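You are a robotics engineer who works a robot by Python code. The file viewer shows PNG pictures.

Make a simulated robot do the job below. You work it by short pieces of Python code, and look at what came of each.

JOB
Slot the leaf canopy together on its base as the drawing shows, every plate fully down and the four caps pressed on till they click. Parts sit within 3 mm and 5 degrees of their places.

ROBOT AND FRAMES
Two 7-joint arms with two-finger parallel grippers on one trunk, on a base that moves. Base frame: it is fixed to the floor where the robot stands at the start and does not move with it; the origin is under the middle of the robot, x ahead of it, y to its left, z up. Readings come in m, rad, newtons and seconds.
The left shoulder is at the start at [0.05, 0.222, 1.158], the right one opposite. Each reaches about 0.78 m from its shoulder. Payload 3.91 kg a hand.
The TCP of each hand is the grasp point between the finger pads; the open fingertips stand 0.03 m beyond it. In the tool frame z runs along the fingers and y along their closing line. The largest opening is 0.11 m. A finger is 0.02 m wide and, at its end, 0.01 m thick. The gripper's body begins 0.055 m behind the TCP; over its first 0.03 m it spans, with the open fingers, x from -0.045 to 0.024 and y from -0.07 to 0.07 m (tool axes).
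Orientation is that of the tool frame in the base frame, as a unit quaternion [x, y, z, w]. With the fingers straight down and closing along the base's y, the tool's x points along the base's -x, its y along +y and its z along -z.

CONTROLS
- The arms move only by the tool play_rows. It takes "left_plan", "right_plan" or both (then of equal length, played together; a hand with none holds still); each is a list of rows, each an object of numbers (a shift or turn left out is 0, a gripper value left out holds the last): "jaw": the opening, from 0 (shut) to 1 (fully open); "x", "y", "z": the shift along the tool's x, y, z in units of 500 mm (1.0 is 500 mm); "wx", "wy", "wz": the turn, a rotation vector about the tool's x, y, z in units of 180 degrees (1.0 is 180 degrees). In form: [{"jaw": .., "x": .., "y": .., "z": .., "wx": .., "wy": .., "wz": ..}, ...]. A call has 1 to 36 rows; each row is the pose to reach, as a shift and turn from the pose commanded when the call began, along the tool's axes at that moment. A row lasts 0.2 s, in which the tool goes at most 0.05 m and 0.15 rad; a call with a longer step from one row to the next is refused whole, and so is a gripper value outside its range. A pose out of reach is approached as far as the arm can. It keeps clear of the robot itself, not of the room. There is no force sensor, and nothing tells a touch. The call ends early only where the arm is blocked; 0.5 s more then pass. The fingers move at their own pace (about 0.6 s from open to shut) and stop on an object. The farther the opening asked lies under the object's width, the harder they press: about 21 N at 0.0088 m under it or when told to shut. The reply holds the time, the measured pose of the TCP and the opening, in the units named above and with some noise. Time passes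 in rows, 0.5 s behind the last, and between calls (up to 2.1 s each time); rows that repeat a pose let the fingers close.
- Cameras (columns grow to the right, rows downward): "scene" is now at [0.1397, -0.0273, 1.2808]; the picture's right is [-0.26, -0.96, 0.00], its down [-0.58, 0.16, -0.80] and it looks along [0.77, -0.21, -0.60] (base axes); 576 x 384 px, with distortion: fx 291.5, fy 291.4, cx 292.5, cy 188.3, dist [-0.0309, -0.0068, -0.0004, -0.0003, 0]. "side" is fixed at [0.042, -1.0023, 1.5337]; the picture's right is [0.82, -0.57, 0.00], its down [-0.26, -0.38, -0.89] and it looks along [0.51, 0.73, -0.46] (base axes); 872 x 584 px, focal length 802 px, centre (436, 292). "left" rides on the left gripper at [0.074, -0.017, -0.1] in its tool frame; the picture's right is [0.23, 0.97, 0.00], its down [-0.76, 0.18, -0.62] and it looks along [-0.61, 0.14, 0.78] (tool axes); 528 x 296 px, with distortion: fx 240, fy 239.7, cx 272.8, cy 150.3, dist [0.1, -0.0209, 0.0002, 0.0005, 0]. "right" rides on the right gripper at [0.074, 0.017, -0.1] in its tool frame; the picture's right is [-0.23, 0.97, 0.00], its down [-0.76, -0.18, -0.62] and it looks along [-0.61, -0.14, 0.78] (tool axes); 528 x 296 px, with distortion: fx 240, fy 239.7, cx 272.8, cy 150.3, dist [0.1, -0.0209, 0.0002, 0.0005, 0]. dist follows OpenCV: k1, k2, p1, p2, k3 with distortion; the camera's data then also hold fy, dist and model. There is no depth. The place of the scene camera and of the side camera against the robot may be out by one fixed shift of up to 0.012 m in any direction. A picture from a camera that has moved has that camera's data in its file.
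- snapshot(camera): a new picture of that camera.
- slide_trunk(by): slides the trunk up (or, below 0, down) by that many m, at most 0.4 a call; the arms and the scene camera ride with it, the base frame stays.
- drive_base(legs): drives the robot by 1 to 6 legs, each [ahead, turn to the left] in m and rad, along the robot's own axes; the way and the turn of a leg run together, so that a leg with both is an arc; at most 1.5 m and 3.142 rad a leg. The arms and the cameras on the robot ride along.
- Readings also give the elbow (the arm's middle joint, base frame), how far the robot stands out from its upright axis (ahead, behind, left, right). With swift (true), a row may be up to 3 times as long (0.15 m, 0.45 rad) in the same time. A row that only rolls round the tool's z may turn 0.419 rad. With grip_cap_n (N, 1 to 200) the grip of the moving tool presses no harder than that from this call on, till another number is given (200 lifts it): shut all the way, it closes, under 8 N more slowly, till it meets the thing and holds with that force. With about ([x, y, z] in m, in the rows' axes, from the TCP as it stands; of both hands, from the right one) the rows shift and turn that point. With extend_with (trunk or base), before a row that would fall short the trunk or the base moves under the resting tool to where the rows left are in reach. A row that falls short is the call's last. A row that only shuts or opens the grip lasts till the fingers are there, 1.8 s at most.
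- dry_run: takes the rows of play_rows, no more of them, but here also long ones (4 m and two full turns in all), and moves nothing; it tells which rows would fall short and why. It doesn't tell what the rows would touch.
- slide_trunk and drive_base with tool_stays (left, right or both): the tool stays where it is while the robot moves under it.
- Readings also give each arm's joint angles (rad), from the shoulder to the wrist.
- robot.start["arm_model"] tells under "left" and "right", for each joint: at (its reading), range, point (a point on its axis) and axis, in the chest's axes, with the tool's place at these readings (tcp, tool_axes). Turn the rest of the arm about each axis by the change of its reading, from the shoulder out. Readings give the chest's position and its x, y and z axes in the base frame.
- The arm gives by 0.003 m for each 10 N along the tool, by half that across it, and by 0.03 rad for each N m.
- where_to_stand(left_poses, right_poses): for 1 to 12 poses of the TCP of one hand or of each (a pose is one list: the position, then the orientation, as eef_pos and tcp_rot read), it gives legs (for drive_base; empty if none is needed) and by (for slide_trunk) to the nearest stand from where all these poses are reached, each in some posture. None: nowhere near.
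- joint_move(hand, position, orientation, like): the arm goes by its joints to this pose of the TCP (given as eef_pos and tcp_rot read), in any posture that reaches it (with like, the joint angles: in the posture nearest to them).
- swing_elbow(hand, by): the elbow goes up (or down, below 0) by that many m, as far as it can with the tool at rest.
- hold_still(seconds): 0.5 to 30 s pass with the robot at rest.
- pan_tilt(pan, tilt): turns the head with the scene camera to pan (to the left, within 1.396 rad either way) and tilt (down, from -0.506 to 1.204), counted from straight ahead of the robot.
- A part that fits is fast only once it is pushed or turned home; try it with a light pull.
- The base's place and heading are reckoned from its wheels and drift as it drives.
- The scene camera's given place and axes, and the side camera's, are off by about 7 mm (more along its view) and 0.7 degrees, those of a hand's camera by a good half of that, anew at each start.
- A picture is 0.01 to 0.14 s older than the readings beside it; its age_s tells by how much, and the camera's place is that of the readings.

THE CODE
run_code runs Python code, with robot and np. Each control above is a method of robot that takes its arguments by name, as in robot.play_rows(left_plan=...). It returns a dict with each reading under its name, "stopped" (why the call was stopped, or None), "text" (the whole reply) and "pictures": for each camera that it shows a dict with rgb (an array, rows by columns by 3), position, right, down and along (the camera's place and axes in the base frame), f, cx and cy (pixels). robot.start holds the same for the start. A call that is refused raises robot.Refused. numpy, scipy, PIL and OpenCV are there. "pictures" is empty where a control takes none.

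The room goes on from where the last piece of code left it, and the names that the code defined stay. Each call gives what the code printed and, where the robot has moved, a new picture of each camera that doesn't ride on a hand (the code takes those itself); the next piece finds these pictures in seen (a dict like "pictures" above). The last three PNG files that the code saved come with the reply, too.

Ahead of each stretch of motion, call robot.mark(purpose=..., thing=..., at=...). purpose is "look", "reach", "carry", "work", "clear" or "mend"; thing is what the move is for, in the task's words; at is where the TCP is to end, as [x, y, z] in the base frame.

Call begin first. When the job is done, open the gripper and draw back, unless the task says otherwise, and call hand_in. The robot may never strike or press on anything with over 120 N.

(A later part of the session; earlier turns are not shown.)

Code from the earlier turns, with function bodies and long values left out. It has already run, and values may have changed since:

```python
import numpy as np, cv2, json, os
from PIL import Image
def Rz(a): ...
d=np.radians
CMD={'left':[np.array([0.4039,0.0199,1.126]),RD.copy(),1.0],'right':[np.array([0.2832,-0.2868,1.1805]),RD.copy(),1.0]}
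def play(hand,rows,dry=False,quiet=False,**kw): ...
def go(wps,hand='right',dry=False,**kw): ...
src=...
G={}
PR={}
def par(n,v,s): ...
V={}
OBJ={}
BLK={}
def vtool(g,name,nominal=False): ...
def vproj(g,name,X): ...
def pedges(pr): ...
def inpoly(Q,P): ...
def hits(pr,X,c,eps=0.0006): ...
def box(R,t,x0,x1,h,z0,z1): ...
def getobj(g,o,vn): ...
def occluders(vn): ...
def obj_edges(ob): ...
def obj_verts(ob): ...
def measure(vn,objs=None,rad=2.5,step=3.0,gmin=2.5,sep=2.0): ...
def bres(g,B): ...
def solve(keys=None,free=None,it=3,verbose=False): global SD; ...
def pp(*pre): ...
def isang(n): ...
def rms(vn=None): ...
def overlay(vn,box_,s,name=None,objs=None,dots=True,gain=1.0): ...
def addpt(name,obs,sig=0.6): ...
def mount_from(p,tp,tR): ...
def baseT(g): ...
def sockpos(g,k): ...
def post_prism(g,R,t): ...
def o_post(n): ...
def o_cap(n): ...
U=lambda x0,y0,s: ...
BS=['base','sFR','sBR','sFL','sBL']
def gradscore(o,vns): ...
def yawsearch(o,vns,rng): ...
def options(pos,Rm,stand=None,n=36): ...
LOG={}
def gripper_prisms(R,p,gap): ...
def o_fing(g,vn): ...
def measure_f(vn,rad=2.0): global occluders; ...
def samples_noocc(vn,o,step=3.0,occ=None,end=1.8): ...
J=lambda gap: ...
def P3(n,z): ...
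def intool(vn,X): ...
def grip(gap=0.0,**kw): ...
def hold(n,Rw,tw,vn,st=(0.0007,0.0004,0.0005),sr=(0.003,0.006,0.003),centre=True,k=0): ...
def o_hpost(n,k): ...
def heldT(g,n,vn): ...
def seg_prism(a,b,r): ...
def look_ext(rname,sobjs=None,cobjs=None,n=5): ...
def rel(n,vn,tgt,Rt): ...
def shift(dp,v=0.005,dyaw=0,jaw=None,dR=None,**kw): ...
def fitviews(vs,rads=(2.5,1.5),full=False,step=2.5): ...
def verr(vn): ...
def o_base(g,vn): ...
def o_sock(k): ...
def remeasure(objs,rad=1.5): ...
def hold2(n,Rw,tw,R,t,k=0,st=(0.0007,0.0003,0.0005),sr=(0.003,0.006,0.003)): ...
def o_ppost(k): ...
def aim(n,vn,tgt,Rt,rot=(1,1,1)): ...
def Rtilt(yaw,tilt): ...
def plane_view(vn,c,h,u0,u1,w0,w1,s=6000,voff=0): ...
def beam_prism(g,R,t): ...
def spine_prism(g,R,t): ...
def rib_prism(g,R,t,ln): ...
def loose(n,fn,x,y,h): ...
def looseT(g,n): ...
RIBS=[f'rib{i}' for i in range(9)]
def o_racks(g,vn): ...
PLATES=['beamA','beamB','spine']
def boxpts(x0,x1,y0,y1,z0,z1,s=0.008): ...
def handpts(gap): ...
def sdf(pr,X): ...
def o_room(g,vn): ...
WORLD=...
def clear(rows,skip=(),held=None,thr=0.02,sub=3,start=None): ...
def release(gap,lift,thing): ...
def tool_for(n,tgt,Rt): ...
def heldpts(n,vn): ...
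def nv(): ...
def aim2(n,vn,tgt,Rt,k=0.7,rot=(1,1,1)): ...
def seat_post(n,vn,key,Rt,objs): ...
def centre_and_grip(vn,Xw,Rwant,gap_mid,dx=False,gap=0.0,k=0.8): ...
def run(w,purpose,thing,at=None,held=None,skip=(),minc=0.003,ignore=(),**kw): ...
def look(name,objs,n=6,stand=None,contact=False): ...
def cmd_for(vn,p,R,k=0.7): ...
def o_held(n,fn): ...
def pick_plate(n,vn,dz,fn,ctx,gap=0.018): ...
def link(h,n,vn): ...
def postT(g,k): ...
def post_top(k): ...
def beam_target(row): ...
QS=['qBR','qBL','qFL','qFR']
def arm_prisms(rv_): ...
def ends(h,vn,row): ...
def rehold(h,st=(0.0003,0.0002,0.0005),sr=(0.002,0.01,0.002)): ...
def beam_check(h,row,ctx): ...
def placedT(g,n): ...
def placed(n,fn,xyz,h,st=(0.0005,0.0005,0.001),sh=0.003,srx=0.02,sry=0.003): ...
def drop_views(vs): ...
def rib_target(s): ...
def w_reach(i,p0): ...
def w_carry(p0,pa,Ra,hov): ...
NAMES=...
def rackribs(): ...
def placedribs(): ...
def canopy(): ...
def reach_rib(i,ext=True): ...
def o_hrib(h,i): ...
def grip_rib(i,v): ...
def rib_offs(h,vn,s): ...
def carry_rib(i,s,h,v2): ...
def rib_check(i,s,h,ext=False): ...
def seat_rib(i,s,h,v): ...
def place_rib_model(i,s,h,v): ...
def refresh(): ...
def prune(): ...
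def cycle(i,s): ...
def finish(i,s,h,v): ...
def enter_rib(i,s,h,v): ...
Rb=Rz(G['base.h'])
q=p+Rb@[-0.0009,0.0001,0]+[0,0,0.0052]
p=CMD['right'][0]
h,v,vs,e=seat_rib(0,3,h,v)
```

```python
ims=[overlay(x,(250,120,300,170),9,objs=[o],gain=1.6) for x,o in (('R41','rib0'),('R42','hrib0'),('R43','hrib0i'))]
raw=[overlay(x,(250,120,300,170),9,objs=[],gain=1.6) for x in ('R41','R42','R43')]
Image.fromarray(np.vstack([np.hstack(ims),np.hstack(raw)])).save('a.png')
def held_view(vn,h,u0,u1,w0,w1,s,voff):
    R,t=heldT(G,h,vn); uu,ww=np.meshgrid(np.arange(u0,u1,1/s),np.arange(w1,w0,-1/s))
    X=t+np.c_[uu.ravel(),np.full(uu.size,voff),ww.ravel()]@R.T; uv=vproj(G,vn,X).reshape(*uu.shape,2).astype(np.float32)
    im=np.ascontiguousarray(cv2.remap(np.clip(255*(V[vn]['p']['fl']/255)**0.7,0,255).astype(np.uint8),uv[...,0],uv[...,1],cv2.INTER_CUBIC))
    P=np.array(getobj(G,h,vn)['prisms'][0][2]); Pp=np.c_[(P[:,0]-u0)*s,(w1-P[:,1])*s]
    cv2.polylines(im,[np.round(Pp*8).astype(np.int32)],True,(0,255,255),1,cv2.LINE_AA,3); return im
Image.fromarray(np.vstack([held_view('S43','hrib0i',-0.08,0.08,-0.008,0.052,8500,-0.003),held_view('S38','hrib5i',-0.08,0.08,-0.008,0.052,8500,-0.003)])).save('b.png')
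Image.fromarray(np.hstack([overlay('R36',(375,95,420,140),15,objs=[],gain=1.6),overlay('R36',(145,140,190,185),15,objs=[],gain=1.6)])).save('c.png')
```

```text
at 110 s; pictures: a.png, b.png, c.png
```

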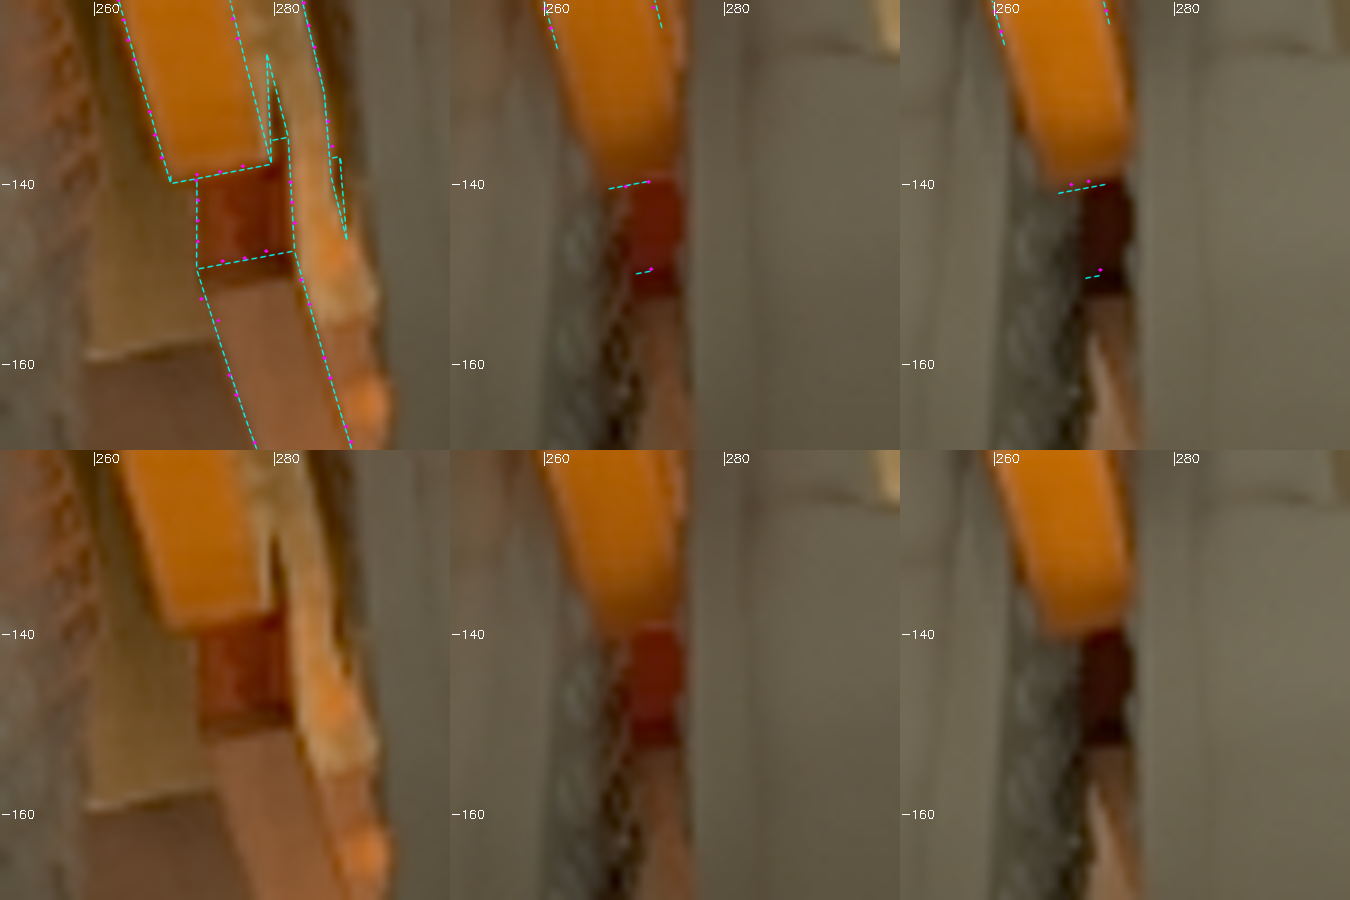

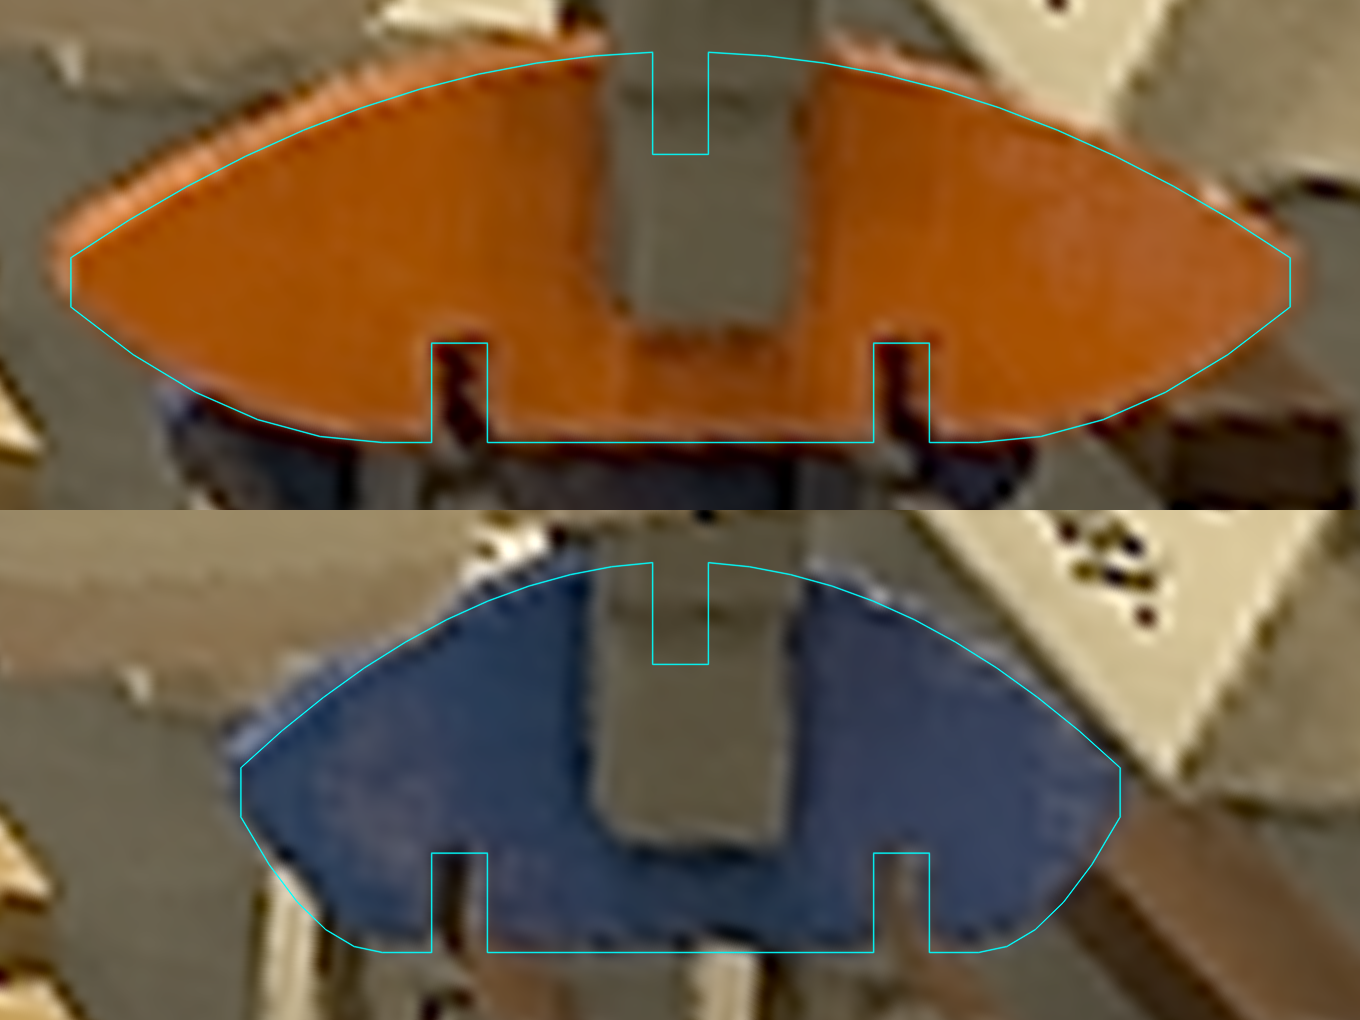

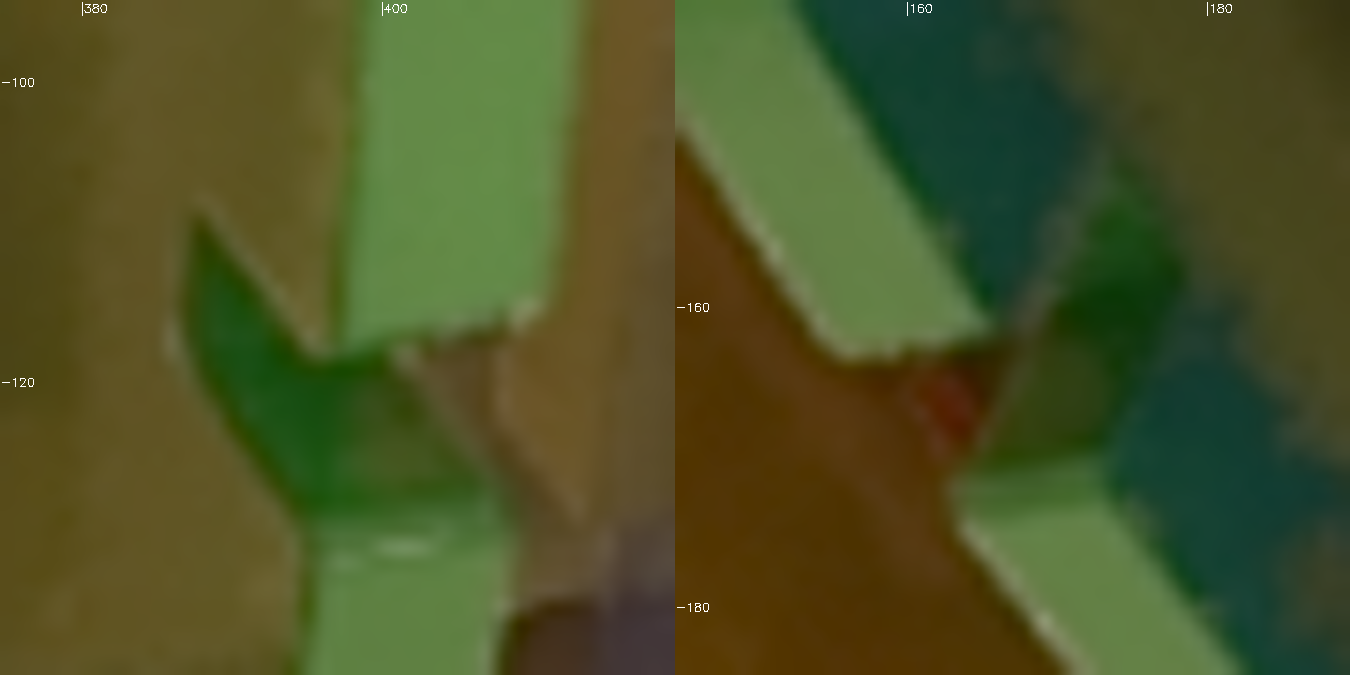

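```python
par('ch',0.0011,0.0004); par('beam.d',0.014,0.0002); par('rib.d',0.012,0.0002)
def beam_prism(g,R,t):
    L,H,dp,s,n,nw,b,c=g['beam.L'],g['beam.H'],g['beam.d'],g['pl.s'],g['beam.n'],g['beam.nw'],0.144,g['ch']
    P=[(-L,0),(-b-nw,0),(-b-nw,n),(-b+nw,n),(-b+nw,0),(b-nw,0),(b-nw,n),(b+nw,n),(b+nw,0),(L,0),(L,H)]
    for i in range(4,-5,-1):
        u=i*g['pitch']; P+=[(u+s+c,H),(u+s,H-c),(u+s,H-dp),(u-s,H-dp),(u-s,H-c),(u-s-c,H)]
    return (R,t,P+[(-L,H)],g['pl.t'])
def spine_prism(g,R,t):
    L,H,e,dp,s,c=g['sp.L'],g['sp.H'],g['sp.e'],g['sp.d'],g['pl.s'],g['ch']; P=[(-L,0)]
    for i in range(-4,5):
        u=i*g['pitch']; P+=[(u-s-c,0),(u-s,c),(u-s,dp),(u+s,dp),(u+s,c),(u+s+c,0)]
    P+=[(L,0)]+[(L*x,H-(H-e)*x*x) for x in np.linspace(1,-1,17)]
    return (R,t,P,g['pl.t'])
def rib_prism(g,R,t,ln):
    a=ln/2+g['rib.da']; H,e,b,n,dp,s,f,k=g['rib.H'],g['rib.e'],g['rib.b'],g['rib.n'],g['rib.d'],g['pl.s'],g['rib.f'],g['ch']; c=0.026
    low=[(f+(a-f)*x,b*x**g['rib.q']) for x in np.linspace(0,1,6)]
    top=[(u,H-(H-e)*(u/a)**g['rib.p']) for u in np.linspace(a,s+k,11)]
    half=[(c-s-k,0),(c-s,k),(c-s,dp),(c+s,dp),(c+s,k),(c+s+k,0)]+low+top+[(s,top[-1][1]-k),(s,H-n)]
    return (R,t,half+[(-u,w_) for u,w_ in half[::-1]],g['pl.t'])
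# objects that captured the old functions
for n,fn in(('beamA',beam_prism),('beamB',beam_prism),('spine',spine_prism)): OBJ[n]=lambda g,vn,n=n,fn=fn:dict(prisms=[fn(g,*looseT(g,n))])
for n in('pF','pB'): OBJ[n]=lambda g,vn,n=n:dict(prisms=[beam_prism(g,*placedT(g,n))])
exec(src[src.index('def measure('):src.index('def bres(')].replace('np.abs(dn)>0.35','np.abs(dn)>0.8').replace('sep=2.0','sep=1.7'))
for k in [k for k in BLK if k[1].startswith(('hbeam','hrib','pF','pB','pr')) or k[1].endswith('link')]: BLK.pop(k)
old={n:G[n+'.x'] for n in RIBS}
V['R21']['objs']=list(dict.fromkeys(V['R21']['objs']+['rib4','rib5','spine']))
for k in [k for k in BLK if k[0] in('R27','R32','R37','R42')]: BLK.pop(k)
for _ in range(2):
    remeasure(RIBS+PLATES,rad=1.5); measure('R21',['rib4','rib5','spine']); solve(it=2)
pp('ch','pl.','rib.','right.','zt','rack.','base.','spine','beam.')
for n in RIBS: print(n,round(G[n+'.x']*1000,2),round(G[n+'.y']*1000,2),'dx',round((G[n+'.x']-old[n])*1000,2),'rack frame',np.round((Rz(d(-5.25)).T@(looseT(G,n)[1]-looseT(G,'rib4')[1]))[:2]*1000,2))
print('rib0 in tool',intool('R41',looseT(G,'rib0')[1])*1000,'rib5',intool('R36',looseT(G,'rib5')[1])*1000)
Image.fromarray(np.hstack([overlay('R41',(250,120,300,170),13,gain=1.6),overlay('R36',(250,120,300,170),13,gain=1.6)])).save('a.png')
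```

```text
ch=1.17(0.03)
pl.t=3.01(0.00)  pl.s=3.22(0.02)
rib.H=46.11(0.09)  rib.e=22.08(0.10)  rib.b=16.10(0.12)  rib.n=12.06(0.07)  rib.d=11.76(0.10)  rib.f=32.65(1.04)  rib.p=1998.97(7.22)  rib.q=2023.53(64.22)  rib.da=-0.22(0.09)
right.tx=0.09(0.09)  right.ty=-2.07(0.22)  right.tz=-0.75(0.28)  right.rx=-0.23(0.04)  right.ry=0.22(0.03)  right.rz=0.04(0.03)  right.f=-0.62(0.66)  right.cx=-429.98(87.69)  right.cy=-700.62(150.13)
zt=848.92(0.33)
rack.z=5.31(0.09)
base.x=595.01(0.18)  base.y=160.48(0.17)  base.h=-5.18(0.03)  base.T=11.35(0.08)  base.W=54.82(0.04)  base.L=184.69(0.11)  base.e=0.93(0.06)
spine.x=802.80(0.20)  spine.y=-249.76(0.21)  spine.h=-95.22(0.04)  spine.rx=0.73(0.10)
beam.L=163.93(0.13)  beam.H=30.24(0.08)  beam.d=13.89(0.09)  beam.n=5.14(0.20)  beam.nw=9.58(0.38)
rib0 555.68 -104.15 dx 0.48 rack frame [ -0.31 127.7 ]
rib1 552.81 -135.98 dx -0.24 rack frame [-0.26 95.74]
rib2 550.1 -167.77 dx 0.27 rack frame [-0.05 63.83]
rib3 547.26 -199.72 dx 0.12 rack frame [ 0.05 31.76]
rib4 544.31 -231.35 dx 0.23 rack frame [0. 0.]
rib5 541.44 -263.35 dx 0.37 rack frame [  0.08 -32.13]
rib6 538.51 -295.13 dx 0.45 rack frame [  0.06 -64.04]
rib7 535.69 -327.01 dx 0.44 rack frame [  0.18 -96.05]
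rib8 532.74 -358.87 dx 0.41 rack frame [   0.15 -128.05]
rib0 in tool [-0.4639  1.0989 48.709 ] rib5 [-1.8304  0.2358 48.0479]
at 110 s; pictures: a.png
```

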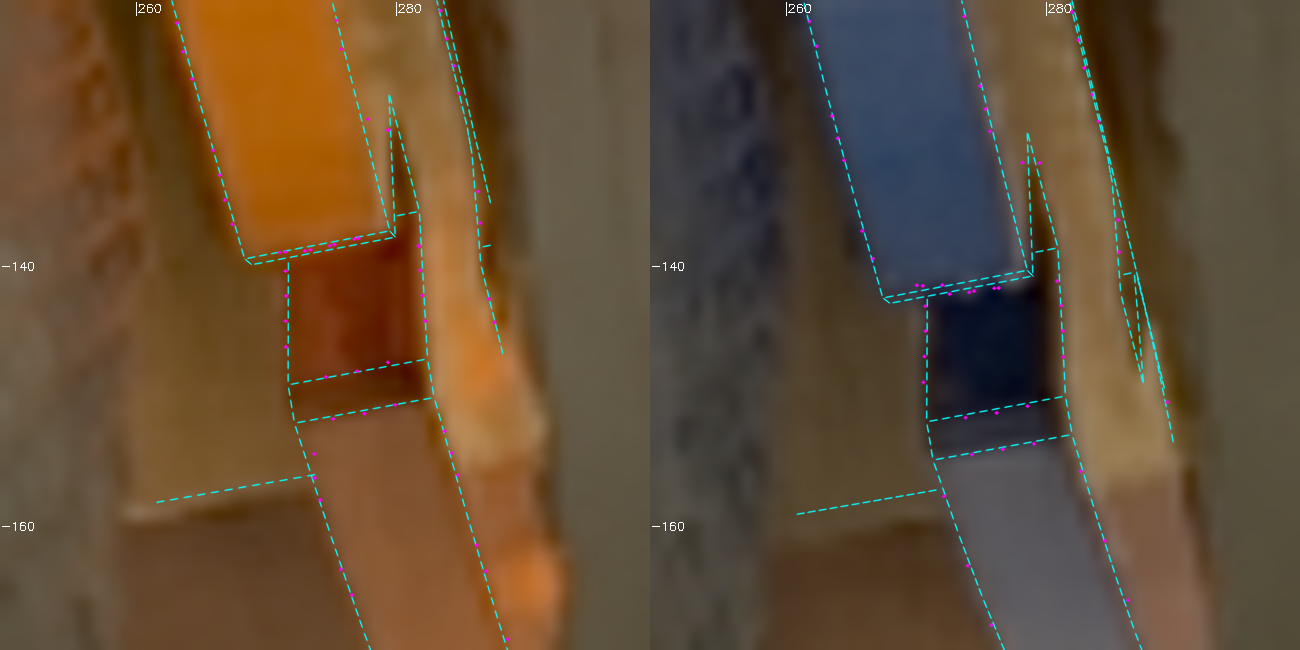

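```python
import inspect
for n in ['pF','pB']+placedribs()+QS: pp(n+'.')
print(QS,BS,placedribs(),WORLD)
print([ (k,len(B['sig']) if hasattr(B['sig'],'__len__') else B['sig']) for k,B in BLK.items() if k[1] in QS+['pF','pB']+placedribs()])
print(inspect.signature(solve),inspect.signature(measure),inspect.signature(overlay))
overlay('R47',(0,0,528,296),2,'a.png')
overlay('S47',(330,130,530,280),5,'b.png')
```

```text
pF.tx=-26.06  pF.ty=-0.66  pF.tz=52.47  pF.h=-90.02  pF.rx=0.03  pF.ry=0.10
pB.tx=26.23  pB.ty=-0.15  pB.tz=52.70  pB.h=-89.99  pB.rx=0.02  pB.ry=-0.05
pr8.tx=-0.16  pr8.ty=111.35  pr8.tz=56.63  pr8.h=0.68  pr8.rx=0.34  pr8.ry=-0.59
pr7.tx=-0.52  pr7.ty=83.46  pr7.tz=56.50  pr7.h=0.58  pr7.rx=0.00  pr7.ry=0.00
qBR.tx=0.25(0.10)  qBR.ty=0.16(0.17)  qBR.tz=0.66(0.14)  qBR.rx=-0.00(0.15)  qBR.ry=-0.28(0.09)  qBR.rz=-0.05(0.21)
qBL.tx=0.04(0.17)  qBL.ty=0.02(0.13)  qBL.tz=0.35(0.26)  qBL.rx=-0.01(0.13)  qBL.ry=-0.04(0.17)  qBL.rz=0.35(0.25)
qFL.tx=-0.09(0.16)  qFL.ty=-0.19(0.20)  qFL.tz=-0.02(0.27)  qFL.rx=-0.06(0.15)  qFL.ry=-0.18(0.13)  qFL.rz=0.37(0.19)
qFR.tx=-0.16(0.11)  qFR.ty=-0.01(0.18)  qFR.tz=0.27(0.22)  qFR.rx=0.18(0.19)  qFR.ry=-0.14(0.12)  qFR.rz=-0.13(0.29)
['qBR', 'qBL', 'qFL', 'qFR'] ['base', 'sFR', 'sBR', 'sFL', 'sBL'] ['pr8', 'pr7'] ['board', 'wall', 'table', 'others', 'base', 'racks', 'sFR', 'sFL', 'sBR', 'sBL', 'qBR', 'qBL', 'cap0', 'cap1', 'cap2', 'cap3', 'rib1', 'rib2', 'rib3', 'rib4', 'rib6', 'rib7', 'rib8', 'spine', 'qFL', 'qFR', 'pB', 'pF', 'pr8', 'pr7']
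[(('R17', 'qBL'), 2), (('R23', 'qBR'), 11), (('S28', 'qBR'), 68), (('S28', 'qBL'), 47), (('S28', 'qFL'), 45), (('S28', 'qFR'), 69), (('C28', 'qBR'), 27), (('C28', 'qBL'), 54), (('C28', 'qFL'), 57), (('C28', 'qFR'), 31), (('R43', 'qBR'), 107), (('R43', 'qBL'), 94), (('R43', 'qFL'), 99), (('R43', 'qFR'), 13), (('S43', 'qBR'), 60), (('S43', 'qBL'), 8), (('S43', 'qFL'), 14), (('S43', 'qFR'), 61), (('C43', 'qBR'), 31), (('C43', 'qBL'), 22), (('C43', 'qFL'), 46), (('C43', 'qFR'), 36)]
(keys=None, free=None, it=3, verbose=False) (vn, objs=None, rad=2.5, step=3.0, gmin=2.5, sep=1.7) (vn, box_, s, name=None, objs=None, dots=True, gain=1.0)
at 110 s; pictures: a.png, b.png
```

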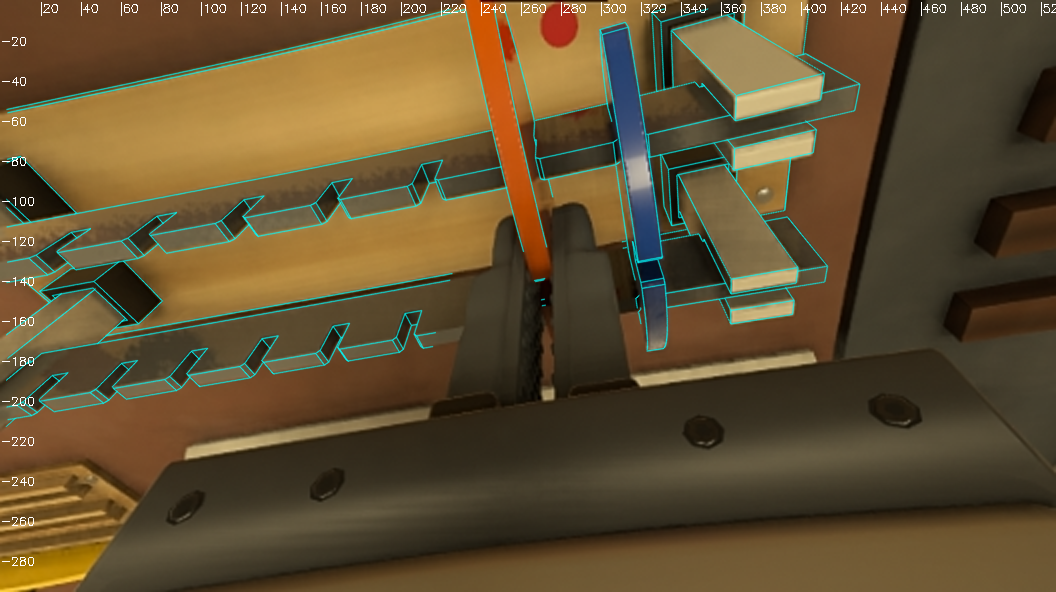

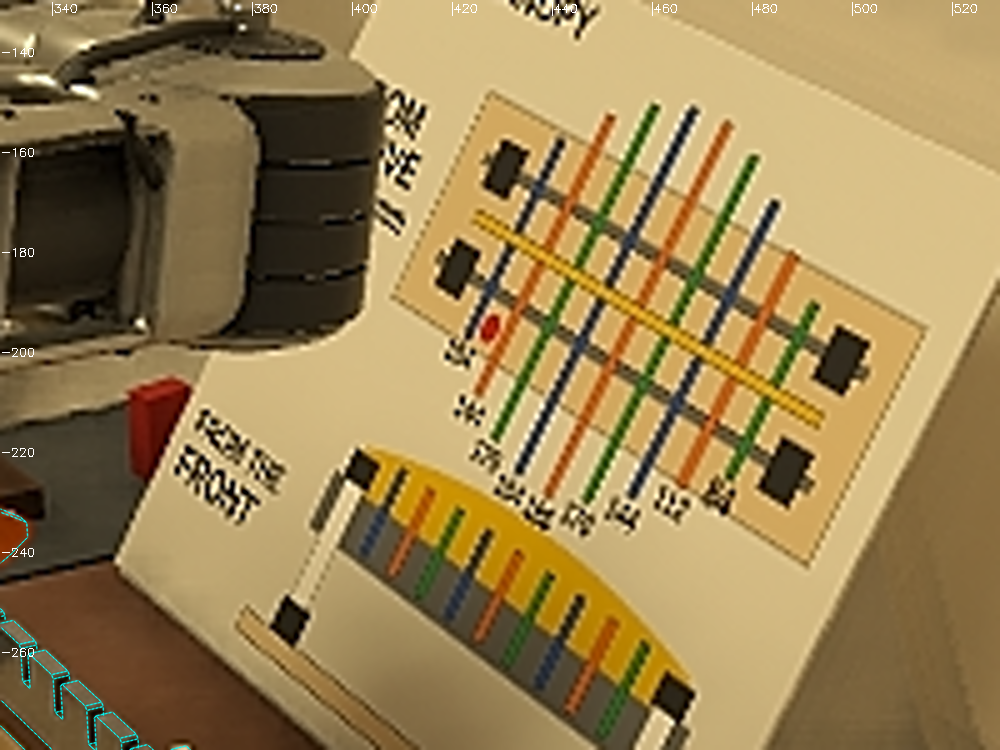

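```python
def refresh():
    fr=['pF','pB']+placedribs()
    for k in [k for k in BLK if k[1] in fr+QS]: BLK.pop(k)
    for n in fr:
        b=n in('pF','pB')
        for c_,sg in(('.tx',0.0005),('.ty',0.0004),('.h',0.003 if b else 0.008),('.rx',0.008 if b else 0.015)): PR[n+c_]=(G[n+c_],sg)
        for c_,sg in(('.tz',0.00015),('.ry',0.0005)):
            if b: PR[n+c_]=(G[n+c_],sg)
    for n in QS:
        for c_,sg in(('.tx',0.0002),('.ty',0.0002),('.tz',0.0002),('.rx',0.006),('.ry',0.008),('.rz',0.006)): PR[n+c_]=(G[n+c_],sg)
def carry_rib(i,s,h,v2):
    h2=rehold(h,st=(0.00015,0.0003,0.0003),sr=(0.003,0.002,0.002)); o_hrib(h2,i); par(h2+'.ty',-0.00018,0.0002); par(h2+'.rx',0.001,0.002); par(h2+'.rz',0,0.002)
    c,Rt=rib_target(s); pa,Ra=tool_for(h2,c,Rt)
    run(w_carry(CMD['right'][0],pa,Ra,0.032),'carry',NAMES[i],pa,held=(heldpts(h2,v2),0.006),ignore=('racks','table'))
    v=nv(); ctx=canopy(); look(v,[h2]+ctx); vs=[v]+look_ext(v,[h2]+ctx,[h2]+ctx)
    fr=['pF','pB']+placedribs()+QS
    for rad in (2.5,2.0,1.5):
        for x in vs: measure(x,rad=rad,step=2.5)
        solve([k for k in BLK if k[0] in vs or k[1] in fr],free=lambda m:m.split('.')[0] in vs+fr+[h2],it=2)
    verr(v); pp(h2+'.'); pp('pF.'); pp('pB.'); rib_offs(h2,v,s); return h2,v,vs
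release(0.016,0.0025,NAMES[0])
h,v,vs=cycle(3,2)
overlay(v,(0,0,528,296),2,'a.png')
```

```text
t=110.4 p=[0.6017 0.2443 0.9666] err_mm=[-1.5 -0.4  0.1] yaw=-4.70 roterr_deg=[-0.1   0.06  0.02] gap=0.0156 q=[1.386, 0.257, -1.506, 1.401, -1.749, 1.555, -1.428] chest=[0.1708, 0.0412, 1.2163] stopped=None
clearance mm (row of 16): hand-pr7 3.7(0), hand-rib2 5.2(15), hand-rib4 5.2(15), hand-pr8 5.8(0), hand-rib3 6.9(15), hand-racks 11.5(15), hand-pB 12.8(0), hand-pF 13.6(0)
t=114.2 p=[ 0.5467 -0.1996  0.9017] err_mm=[-0.6 -0.1 -0.5] yaw=-5.39 roterr_deg=[-0.01 -0.11 -0.15] gap=0.02 q=[1.124, 1.813, -1.745, 2.327, -1.939, 1.059, -1.96] chest=[0.1707, 0.0419, 1.2188] stopped=None
R48 pic-cmd mm [-0.01 -0.51 -2.16] deg [ 0.22 -0.04 -0.13]
R48 fit-cmd mm [-0.74 -0.58 -0.82] deg [ 0.14 -0.06 -0.06]
rib3.x=547.28(0.04)  rib3.y=-199.70(0.04)  rib3.h=-5.23(0.02)  rib3.rx=-0.25(0.06)
rib in tool [-0.66  0.33 47.18]
t=114.9 p=[ 0.5466 -0.1997  0.9015] err_mm=[-0.7 -0.2 -0.7] yaw=-5.39 roterr_deg=[-0.01 -0.11 -0.15] gap=0.0057 q=[1.124, 1.815, -1.744, 2.327, -1.937, 1.061, -1.96] chest=[0.1707, 0.0419, 1.2188] stopped=None
hrib3 in hand [-0.66  0.33 47.18] [ 0.39  0.05 -0.08]
R49 pic-cmd mm [ 0.12 -0.58 -1.64] deg [ 0.24 -0.06 -0.13]
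R49 fit-cmd mm [-0.69 -0.59 -0.34] deg [ 0.12 -0.09 -0.06]
hrib3.tx=-0.63(0.15)  hrib3.ty=-0.20(0.07)  hrib3.tz=47.74(0.14)  hrib3.rx=0.10(0.08)  hrib3.ry=0.07(0.04)  hrib3.rz=0.04(0.07)
clearance mm (row of 15): held-racks 0.4(0), held-pB 6.6(14), held-pF 6.6(14), held-table 9.6(0), hand-rib2 12.5(0), hand-rib4 12.6(0), hand-pr7 13.5(14), hand-racks 15.4(0)
t=118.3 p=[0.5989 0.2164 0.9958] err_mm=[-0.5  0.4 -1.4] yaw=-4.82 roterr_deg=[ 0.17 -0.16 -0.28] gap=0.0057 q=[1.419, 0.36, -1.461, 1.56, -1.717, 1.621, -1.379] chest=[0.1711, 0.0416, 1.2162] stopped=None
R50 pic-cmd mm [-0.97 -0.94 -0.4 ] deg [ 0.1  -0.14 -0.39]
R50 fit-cmd mm [-1.02 -0.86  0.09] deg [ 0.14 -0.16 -0.26]
hrib3i.tx=-0.65(0.11)  hrib3i.ty=-0.15(0.05)  hrib3i.tz=47.54(0.11)  hrib3i.rx=0.03(0.06)  hrib3i.ry=0.07(0.08)  hrib3i.rz=-0.04(0.05)
pF.tx=-26.03(0.06)  pF.ty=-0.63(0.09)  pF.tz=52.52(0.08)  pF.h=-90.02(0.02)  pF.rx=0.25(0.09)  pF.ry=0.09(0.03)
pB.tx=26.36(0.07)  pB.ty=-0.03(0.09)  pB.tz=52.63(0.08)  pB.h=-90.03(0.03)  pB.rx=0.43(0.13)  pB.ry=-0.04(0.03)
   rib slot vs beam slot (x,y,z mm): front [-0.68 -0.8  32.23] back [-1.02 -1.04 32.39]
hrib3i:0.12 pF:0.09 pB:0.10
at 118 s; pictures: scene, side, a.png
```

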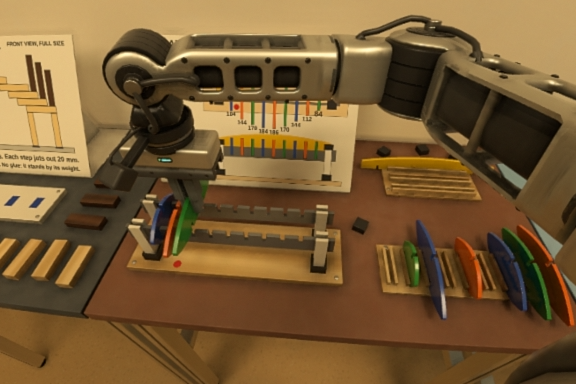

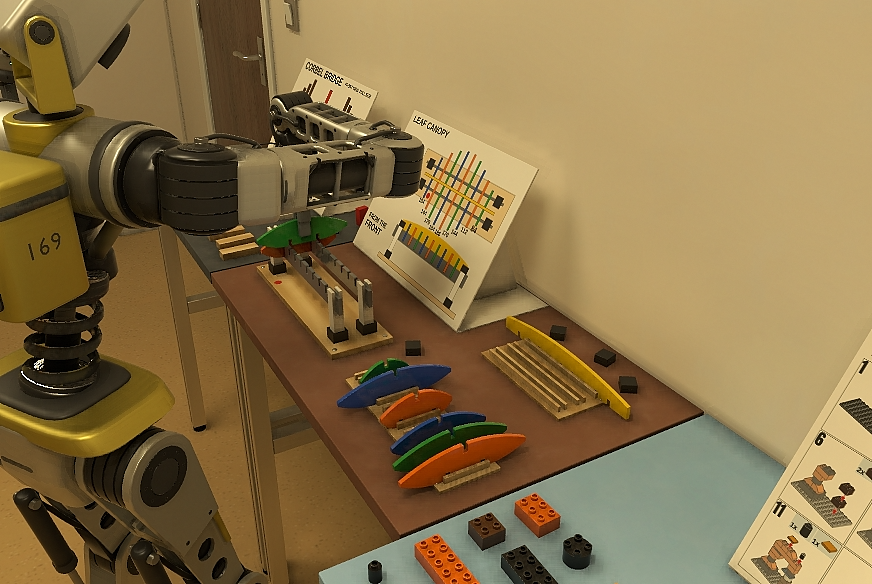

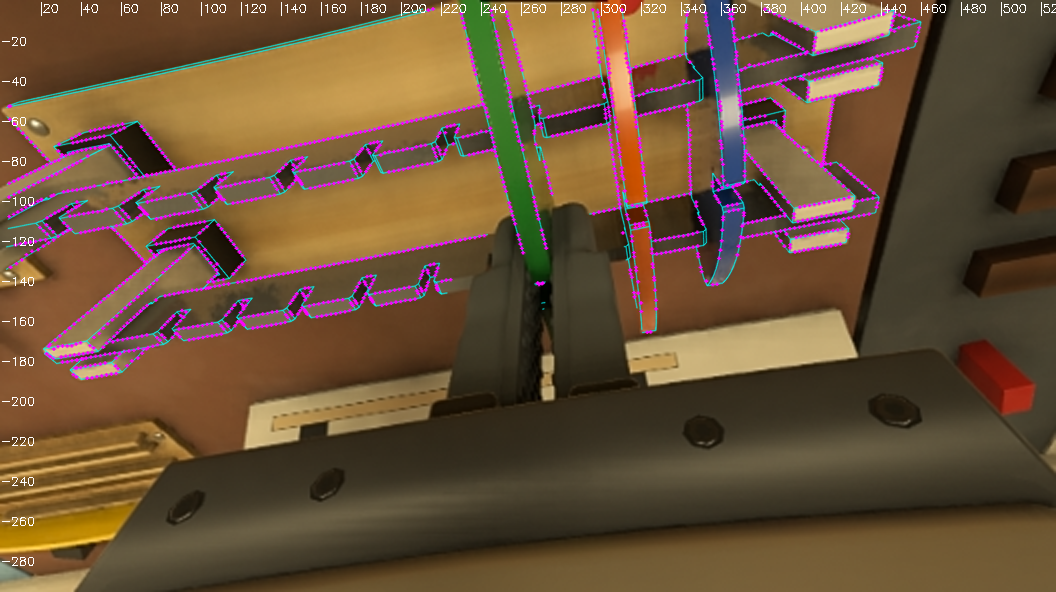

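```python
h,v,vs=finish(3,2,h,v)
overlay(v,(130,0,460,200),3,'a.png')
```

```text
rib slot vs beam slot (x,y,z mm): front [-0.68 -0.8  32.23] back [-1.02 -1.04 32.39]
t=119.7 p=[0.5986 0.2157 0.9727] err_mm=[-1.7 -1.2  0.3] yaw=-4.36 roterr_deg=[ 0.23 -0.32 -0.12] gap=0.0057 q=[1.381, 0.354, -1.489, 1.541, -1.754, 1.578, -1.398] chest=[0.1711, 0.0416, 1.2162] stopped=None
R51 pic-cmd mm [-0.28 -1.97 -0.94] deg [ 0.26 -0.34 -0.13]
R51 fit-cmd mm [-1.1  -1.02 -0.47] deg [ 0.29 -0.48 -0.03]
hrib3ii.tx=-0.67(0.17)  hrib3ii.ty=-0.13(0.07)  hrib3ii.tz=47.45(0.35)  hrib3ii.rx=0.03(0.06)  hrib3ii.ry=0.19(0.33)  hrib3ii.rz=-0.04(0.07)
   rib slot vs beam slot (x,y,z mm): front [ 0.22 -0.2   6.95] back [-0.13  0.03  7.13]
t=120.8 p=[0.6002 0.217  0.9658] err_mm=[-0.   0.1  3.9] yaw=-4.24 roterr_deg=[ 0.01  0.03 -0.01] gap=0.0057 q=[1.368, 0.349, -1.496, 1.524, -1.759, 1.569, -1.407] chest=[0.1707, 0.0413, 1.2163] stopped=None
R52 pic-cmd mm [-1.08 -0.01  2.35] deg [ 0.02 -0.03 -0.2 ]
R52 fit-cmd mm [-0.78 -0.66  3.02] deg [ 0.03 -0.17 -0.08]
hrib3iii.tx=-0.71(0.13)  hrib3iii.ty=-0.20(0.06)  hrib3iii.tz=47.83(0.13)  hrib3iii.rx=0.04(0.06)  hrib3iii.ry=0.18(0.13)  hrib3iii.rz=-0.02(0.06)
   rib slot vs beam slot (x,y,z mm): front [ 0.28 -0.   -0.32] back [-0.07  0.16 -0.39]
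at 121 s; pictures: scene, side, a.png
```

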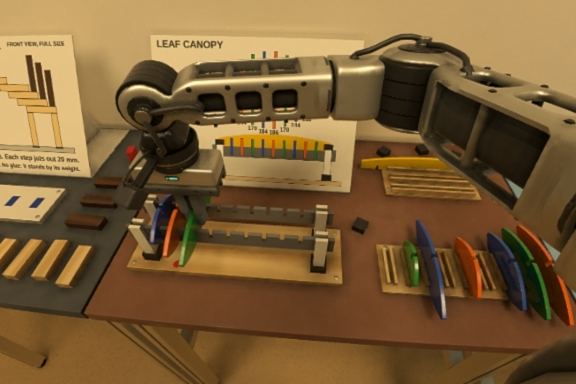

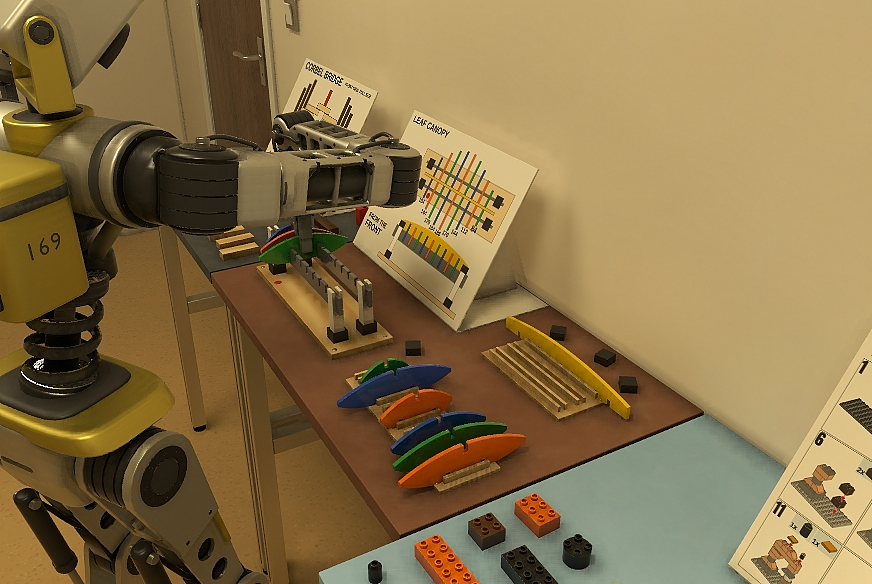

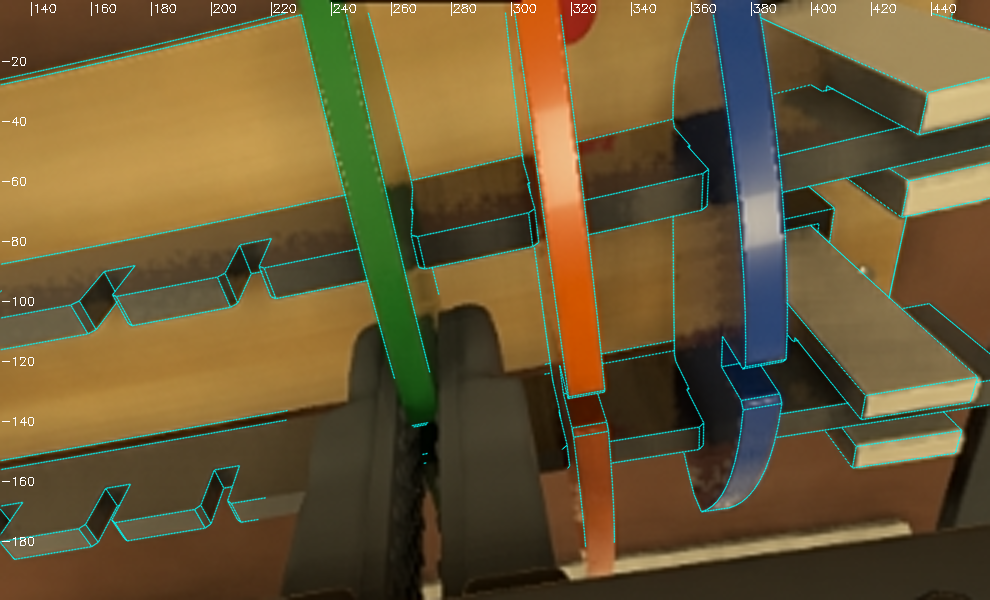

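```python
release(0.016,0.0025,NAMES[3])
h,v,vs=cycle(2,1)
overlay(v,(0,0,528,296),2,'a.png')
```

```text
t=121.5 p=[0.5997 0.218  0.9635] err_mm=[-0.5  1.1 -0.9] yaw=-4.24 roterr_deg=[-0.11 -0.08 -0.01] gap=0.0158 q=[1.368, 0.349, -1.497, 1.527, -1.761, 1.569, -1.403] chest=[0.1712, 0.0416, 1.2161] stopped=None
clearance mm (row of 15): hand-pr7 3.5(0), hand-pr6 4.0(0), hand-rib1 5.2(14), hand-rib2 7.0(14), hand-racks 11.5(14), hand-pB 13.0(0), hand-pF 13.1(0)
t=124.9 p=[ 0.5491 -0.168   0.9027] err_mm=[-1.  -0.2  0.5] yaw=-4.93 roterr_deg=[0.   0.   0.26] gap=0.0196 q=[1.075, 1.709, -1.655, 2.347, -1.951, 1.124, -1.843] chest=[0.1714, 0.0425, 1.215] stopped=None
R53 pic-cmd mm [-0.31  0.41 -0.14] deg [0.07 0.07 0.16]
R53 fit-cmd mm [-0.91 -0.7  -0.53] deg [-0.1   0.05  0.25]
rib2.x=550.10(0.03)  rib2.y=-167.72(0.03)  rib2.h=-5.18(0.02)  rib2.rx=0.04(0.04)
rib in tool [-0.85  0.91 47.47]
t=126.1 p=[ 0.5492 -0.1676  0.9024] err_mm=[-1.  -0.5  0.2] yaw=-5.27 roterr_deg=[ 0.01  0.11 -0.09] gap=0.0055 q=[1.075, 1.707, -1.655, 2.347, -1.951, 1.122, -1.834] chest=[0.1714, 0.0425, 1.215] stopped=None
hrib2 in hand [-0.85  0.91 47.47] [-0.14 -0.04  0.25]
R54 pic-cmd mm [-1.39 -1.22 -1.68] deg [ 0.03  0.12 -0.16]
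R54 fit-cmd mm [-1.01 -0.95 -0.92] deg [-0.11  0.06 -0.08]
hrib2.tx=-1.03(0.16)  hrib2.ty=-0.15(0.08)  hrib2.tz=47.11(0.15)  hrib2.rx=0.02(0.09)  hrib2.ry=-0.06(0.05)  hrib2.rz=0.02(0.07)
clearance mm (row of 14): held-racks 0.2(0), held-pB 6.6(13), held-pF 6.6(13), held-table 10.1(0), hand-rib1 11.9(0), hand-pr6 13.4(13), hand-racks 15.3(0)
t=129.3 p=[0.5958 0.1879 0.9961] err_mm=[-0.7 -0.3 -0.5] yaw=-4.36 roterr_deg=[-0.18 -0.05  0.09] gap=0.0055 q=[1.41, 0.45, -1.457, 1.67, -1.71, 1.628, -1.367] chest=[0.1712, 0.0417, 1.2152] stopped=None
R55 pic-cmd mm [-0.5  -1.05 -0.35] deg [-0.07  0.03  0.02]
R55 fit-cmd mm [-0.5  -0.45  0.09] deg [-0.05 -0.02  0.07]
hrib2i.tx=-0.96(0.10)  hrib2i.ty=-0.16(0.05)  hrib2i.tz=47.17(0.10)  hrib2i.rx=0.01(0.06)  hrib2i.ry=-0.05(0.08)  hrib2i.rz=-0.02(0.05)
pF.tx=-25.88(0.06)  pF.ty=-0.57(0.10)  pF.tz=52.46(0.09)  pF.h=-90.05(0.02)  pF.rx=0.29(0.09)  pF.ry=0.09(0.03)
pB.tx=26.40(0.08)  pB.ty=0.07(0.08)  pB.tz=52.54(0.08)  pB.h=-90.02(0.03)  pB.rx=0.52(0.13)  pB.ry=-0.03(0.03)
   rib slot vs beam slot (x,y,z mm): front [-0.57 -0.64 32.11] back [-0.79 -0.56 32.09]
hrib2i:0.10 pF:0.08 pB:0.09
at 129 s; pictures: scene, side, a.png
```

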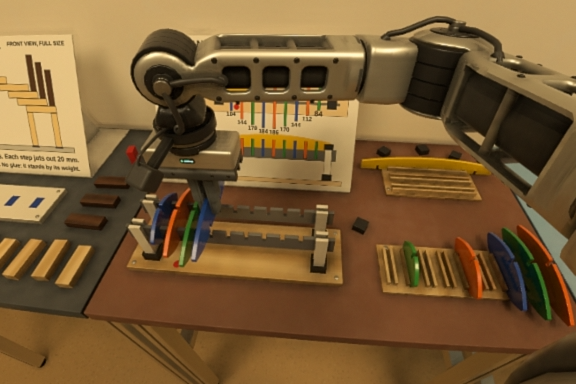

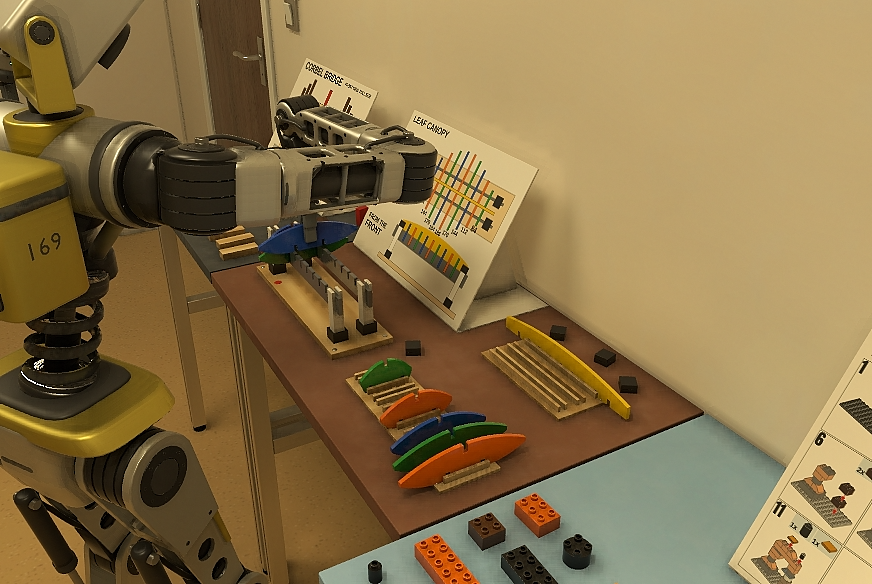

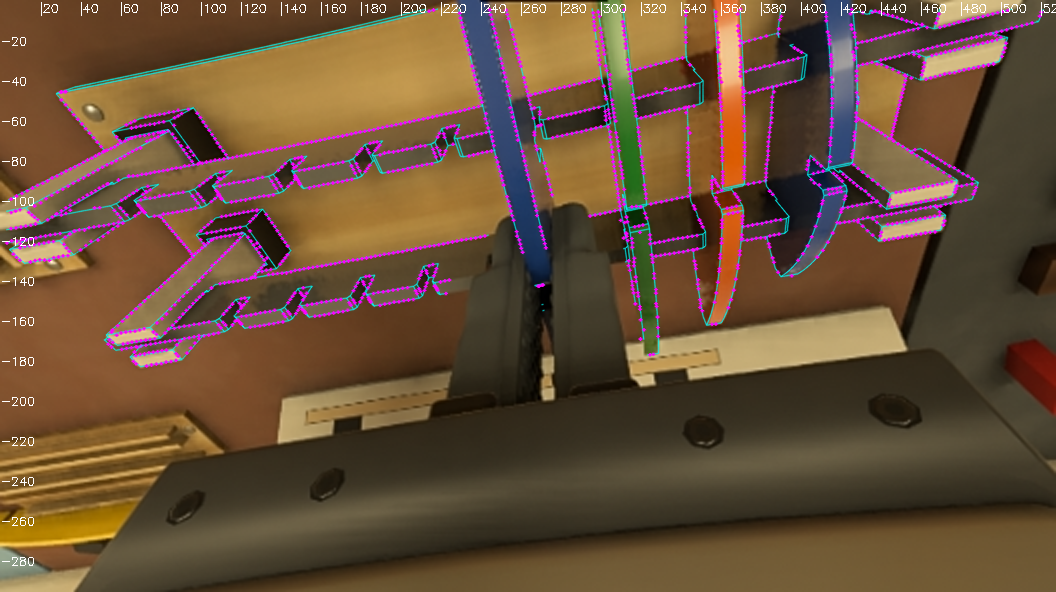

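```python
h,v,vs=finish(2,1,h,v)
overlay(v,(130,0,460,200),3,'a.png')
```

```text
rib slot vs beam slot (x,y,z mm): front [-0.57 -0.64 32.11] back [-0.79 -0.56 32.09]
t=130.7 p=[0.5962 0.1879 0.9722] err_mm=[-0.9 -0.8  0.2] yaw=-4.47 roterr_deg=[-0.06 -0.06  0.04] gap=0.0055 q=[1.368, 0.447, -1.485, 1.658, -1.752, 1.583, -1.374] chest=[0.1712, 0.0416, 1.2152] stopped=None
R56 pic-cmd mm [-0.74 -0.68 -0.22] deg [-0.02 -0.02  0.08]
R56 fit-cmd mm [-0.56 -0.68 -0.4 ] deg [-0.03  0.03  0.09]
hrib2ii.tx=-1.02(0.17)  hrib2ii.ty=-0.14(0.07)  hrib2ii.tz=47.09(0.35)  hrib2ii.rx=0.00(0.06)  hrib2ii.ry=0.14(0.32)  hrib2ii.rz=-0.01(0.07)
   rib slot vs beam slot (x,y,z mm): front [ 0.01 -0.25  7.22] back [-0.2  -0.22  6.98]
t=131.6 p=[0.5965 0.1884 0.9644] err_mm=[-0.7 -0.4  2.9] yaw=-4.36 roterr_deg=[ 0.05 -0.07  0.16] gap=0.0055 q=[1.356, 0.447, -1.494, 1.651, -1.765, 1.567, -1.379] chest=[0.1707, 0.0413, 1.2154] stopped=None
R57 pic-cmd mm [-0.45 -0.6   3.77] deg [ 0.01 -0.03  0.11]
R57 fit-cmd mm [-0.67 -0.79  2.85] deg [ 0.05 -0.09  0.14]
hrib2iii.tx=-1.03(0.12)  hrib2iii.ty=-0.16(0.06)  hrib2iii.tz=47.27(0.11)  hrib2iii.rx=0.00(0.06)  hrib2iii.ry=-0.09(0.10)  hrib2iii.rz=-0.03(0.06)
   rib slot vs beam slot (x,y,z mm): front [-0.03 -0.25 -0.37] back [-0.25 -0.15 -0.29]
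at 132 s; pictures: scene, side, a.png
```

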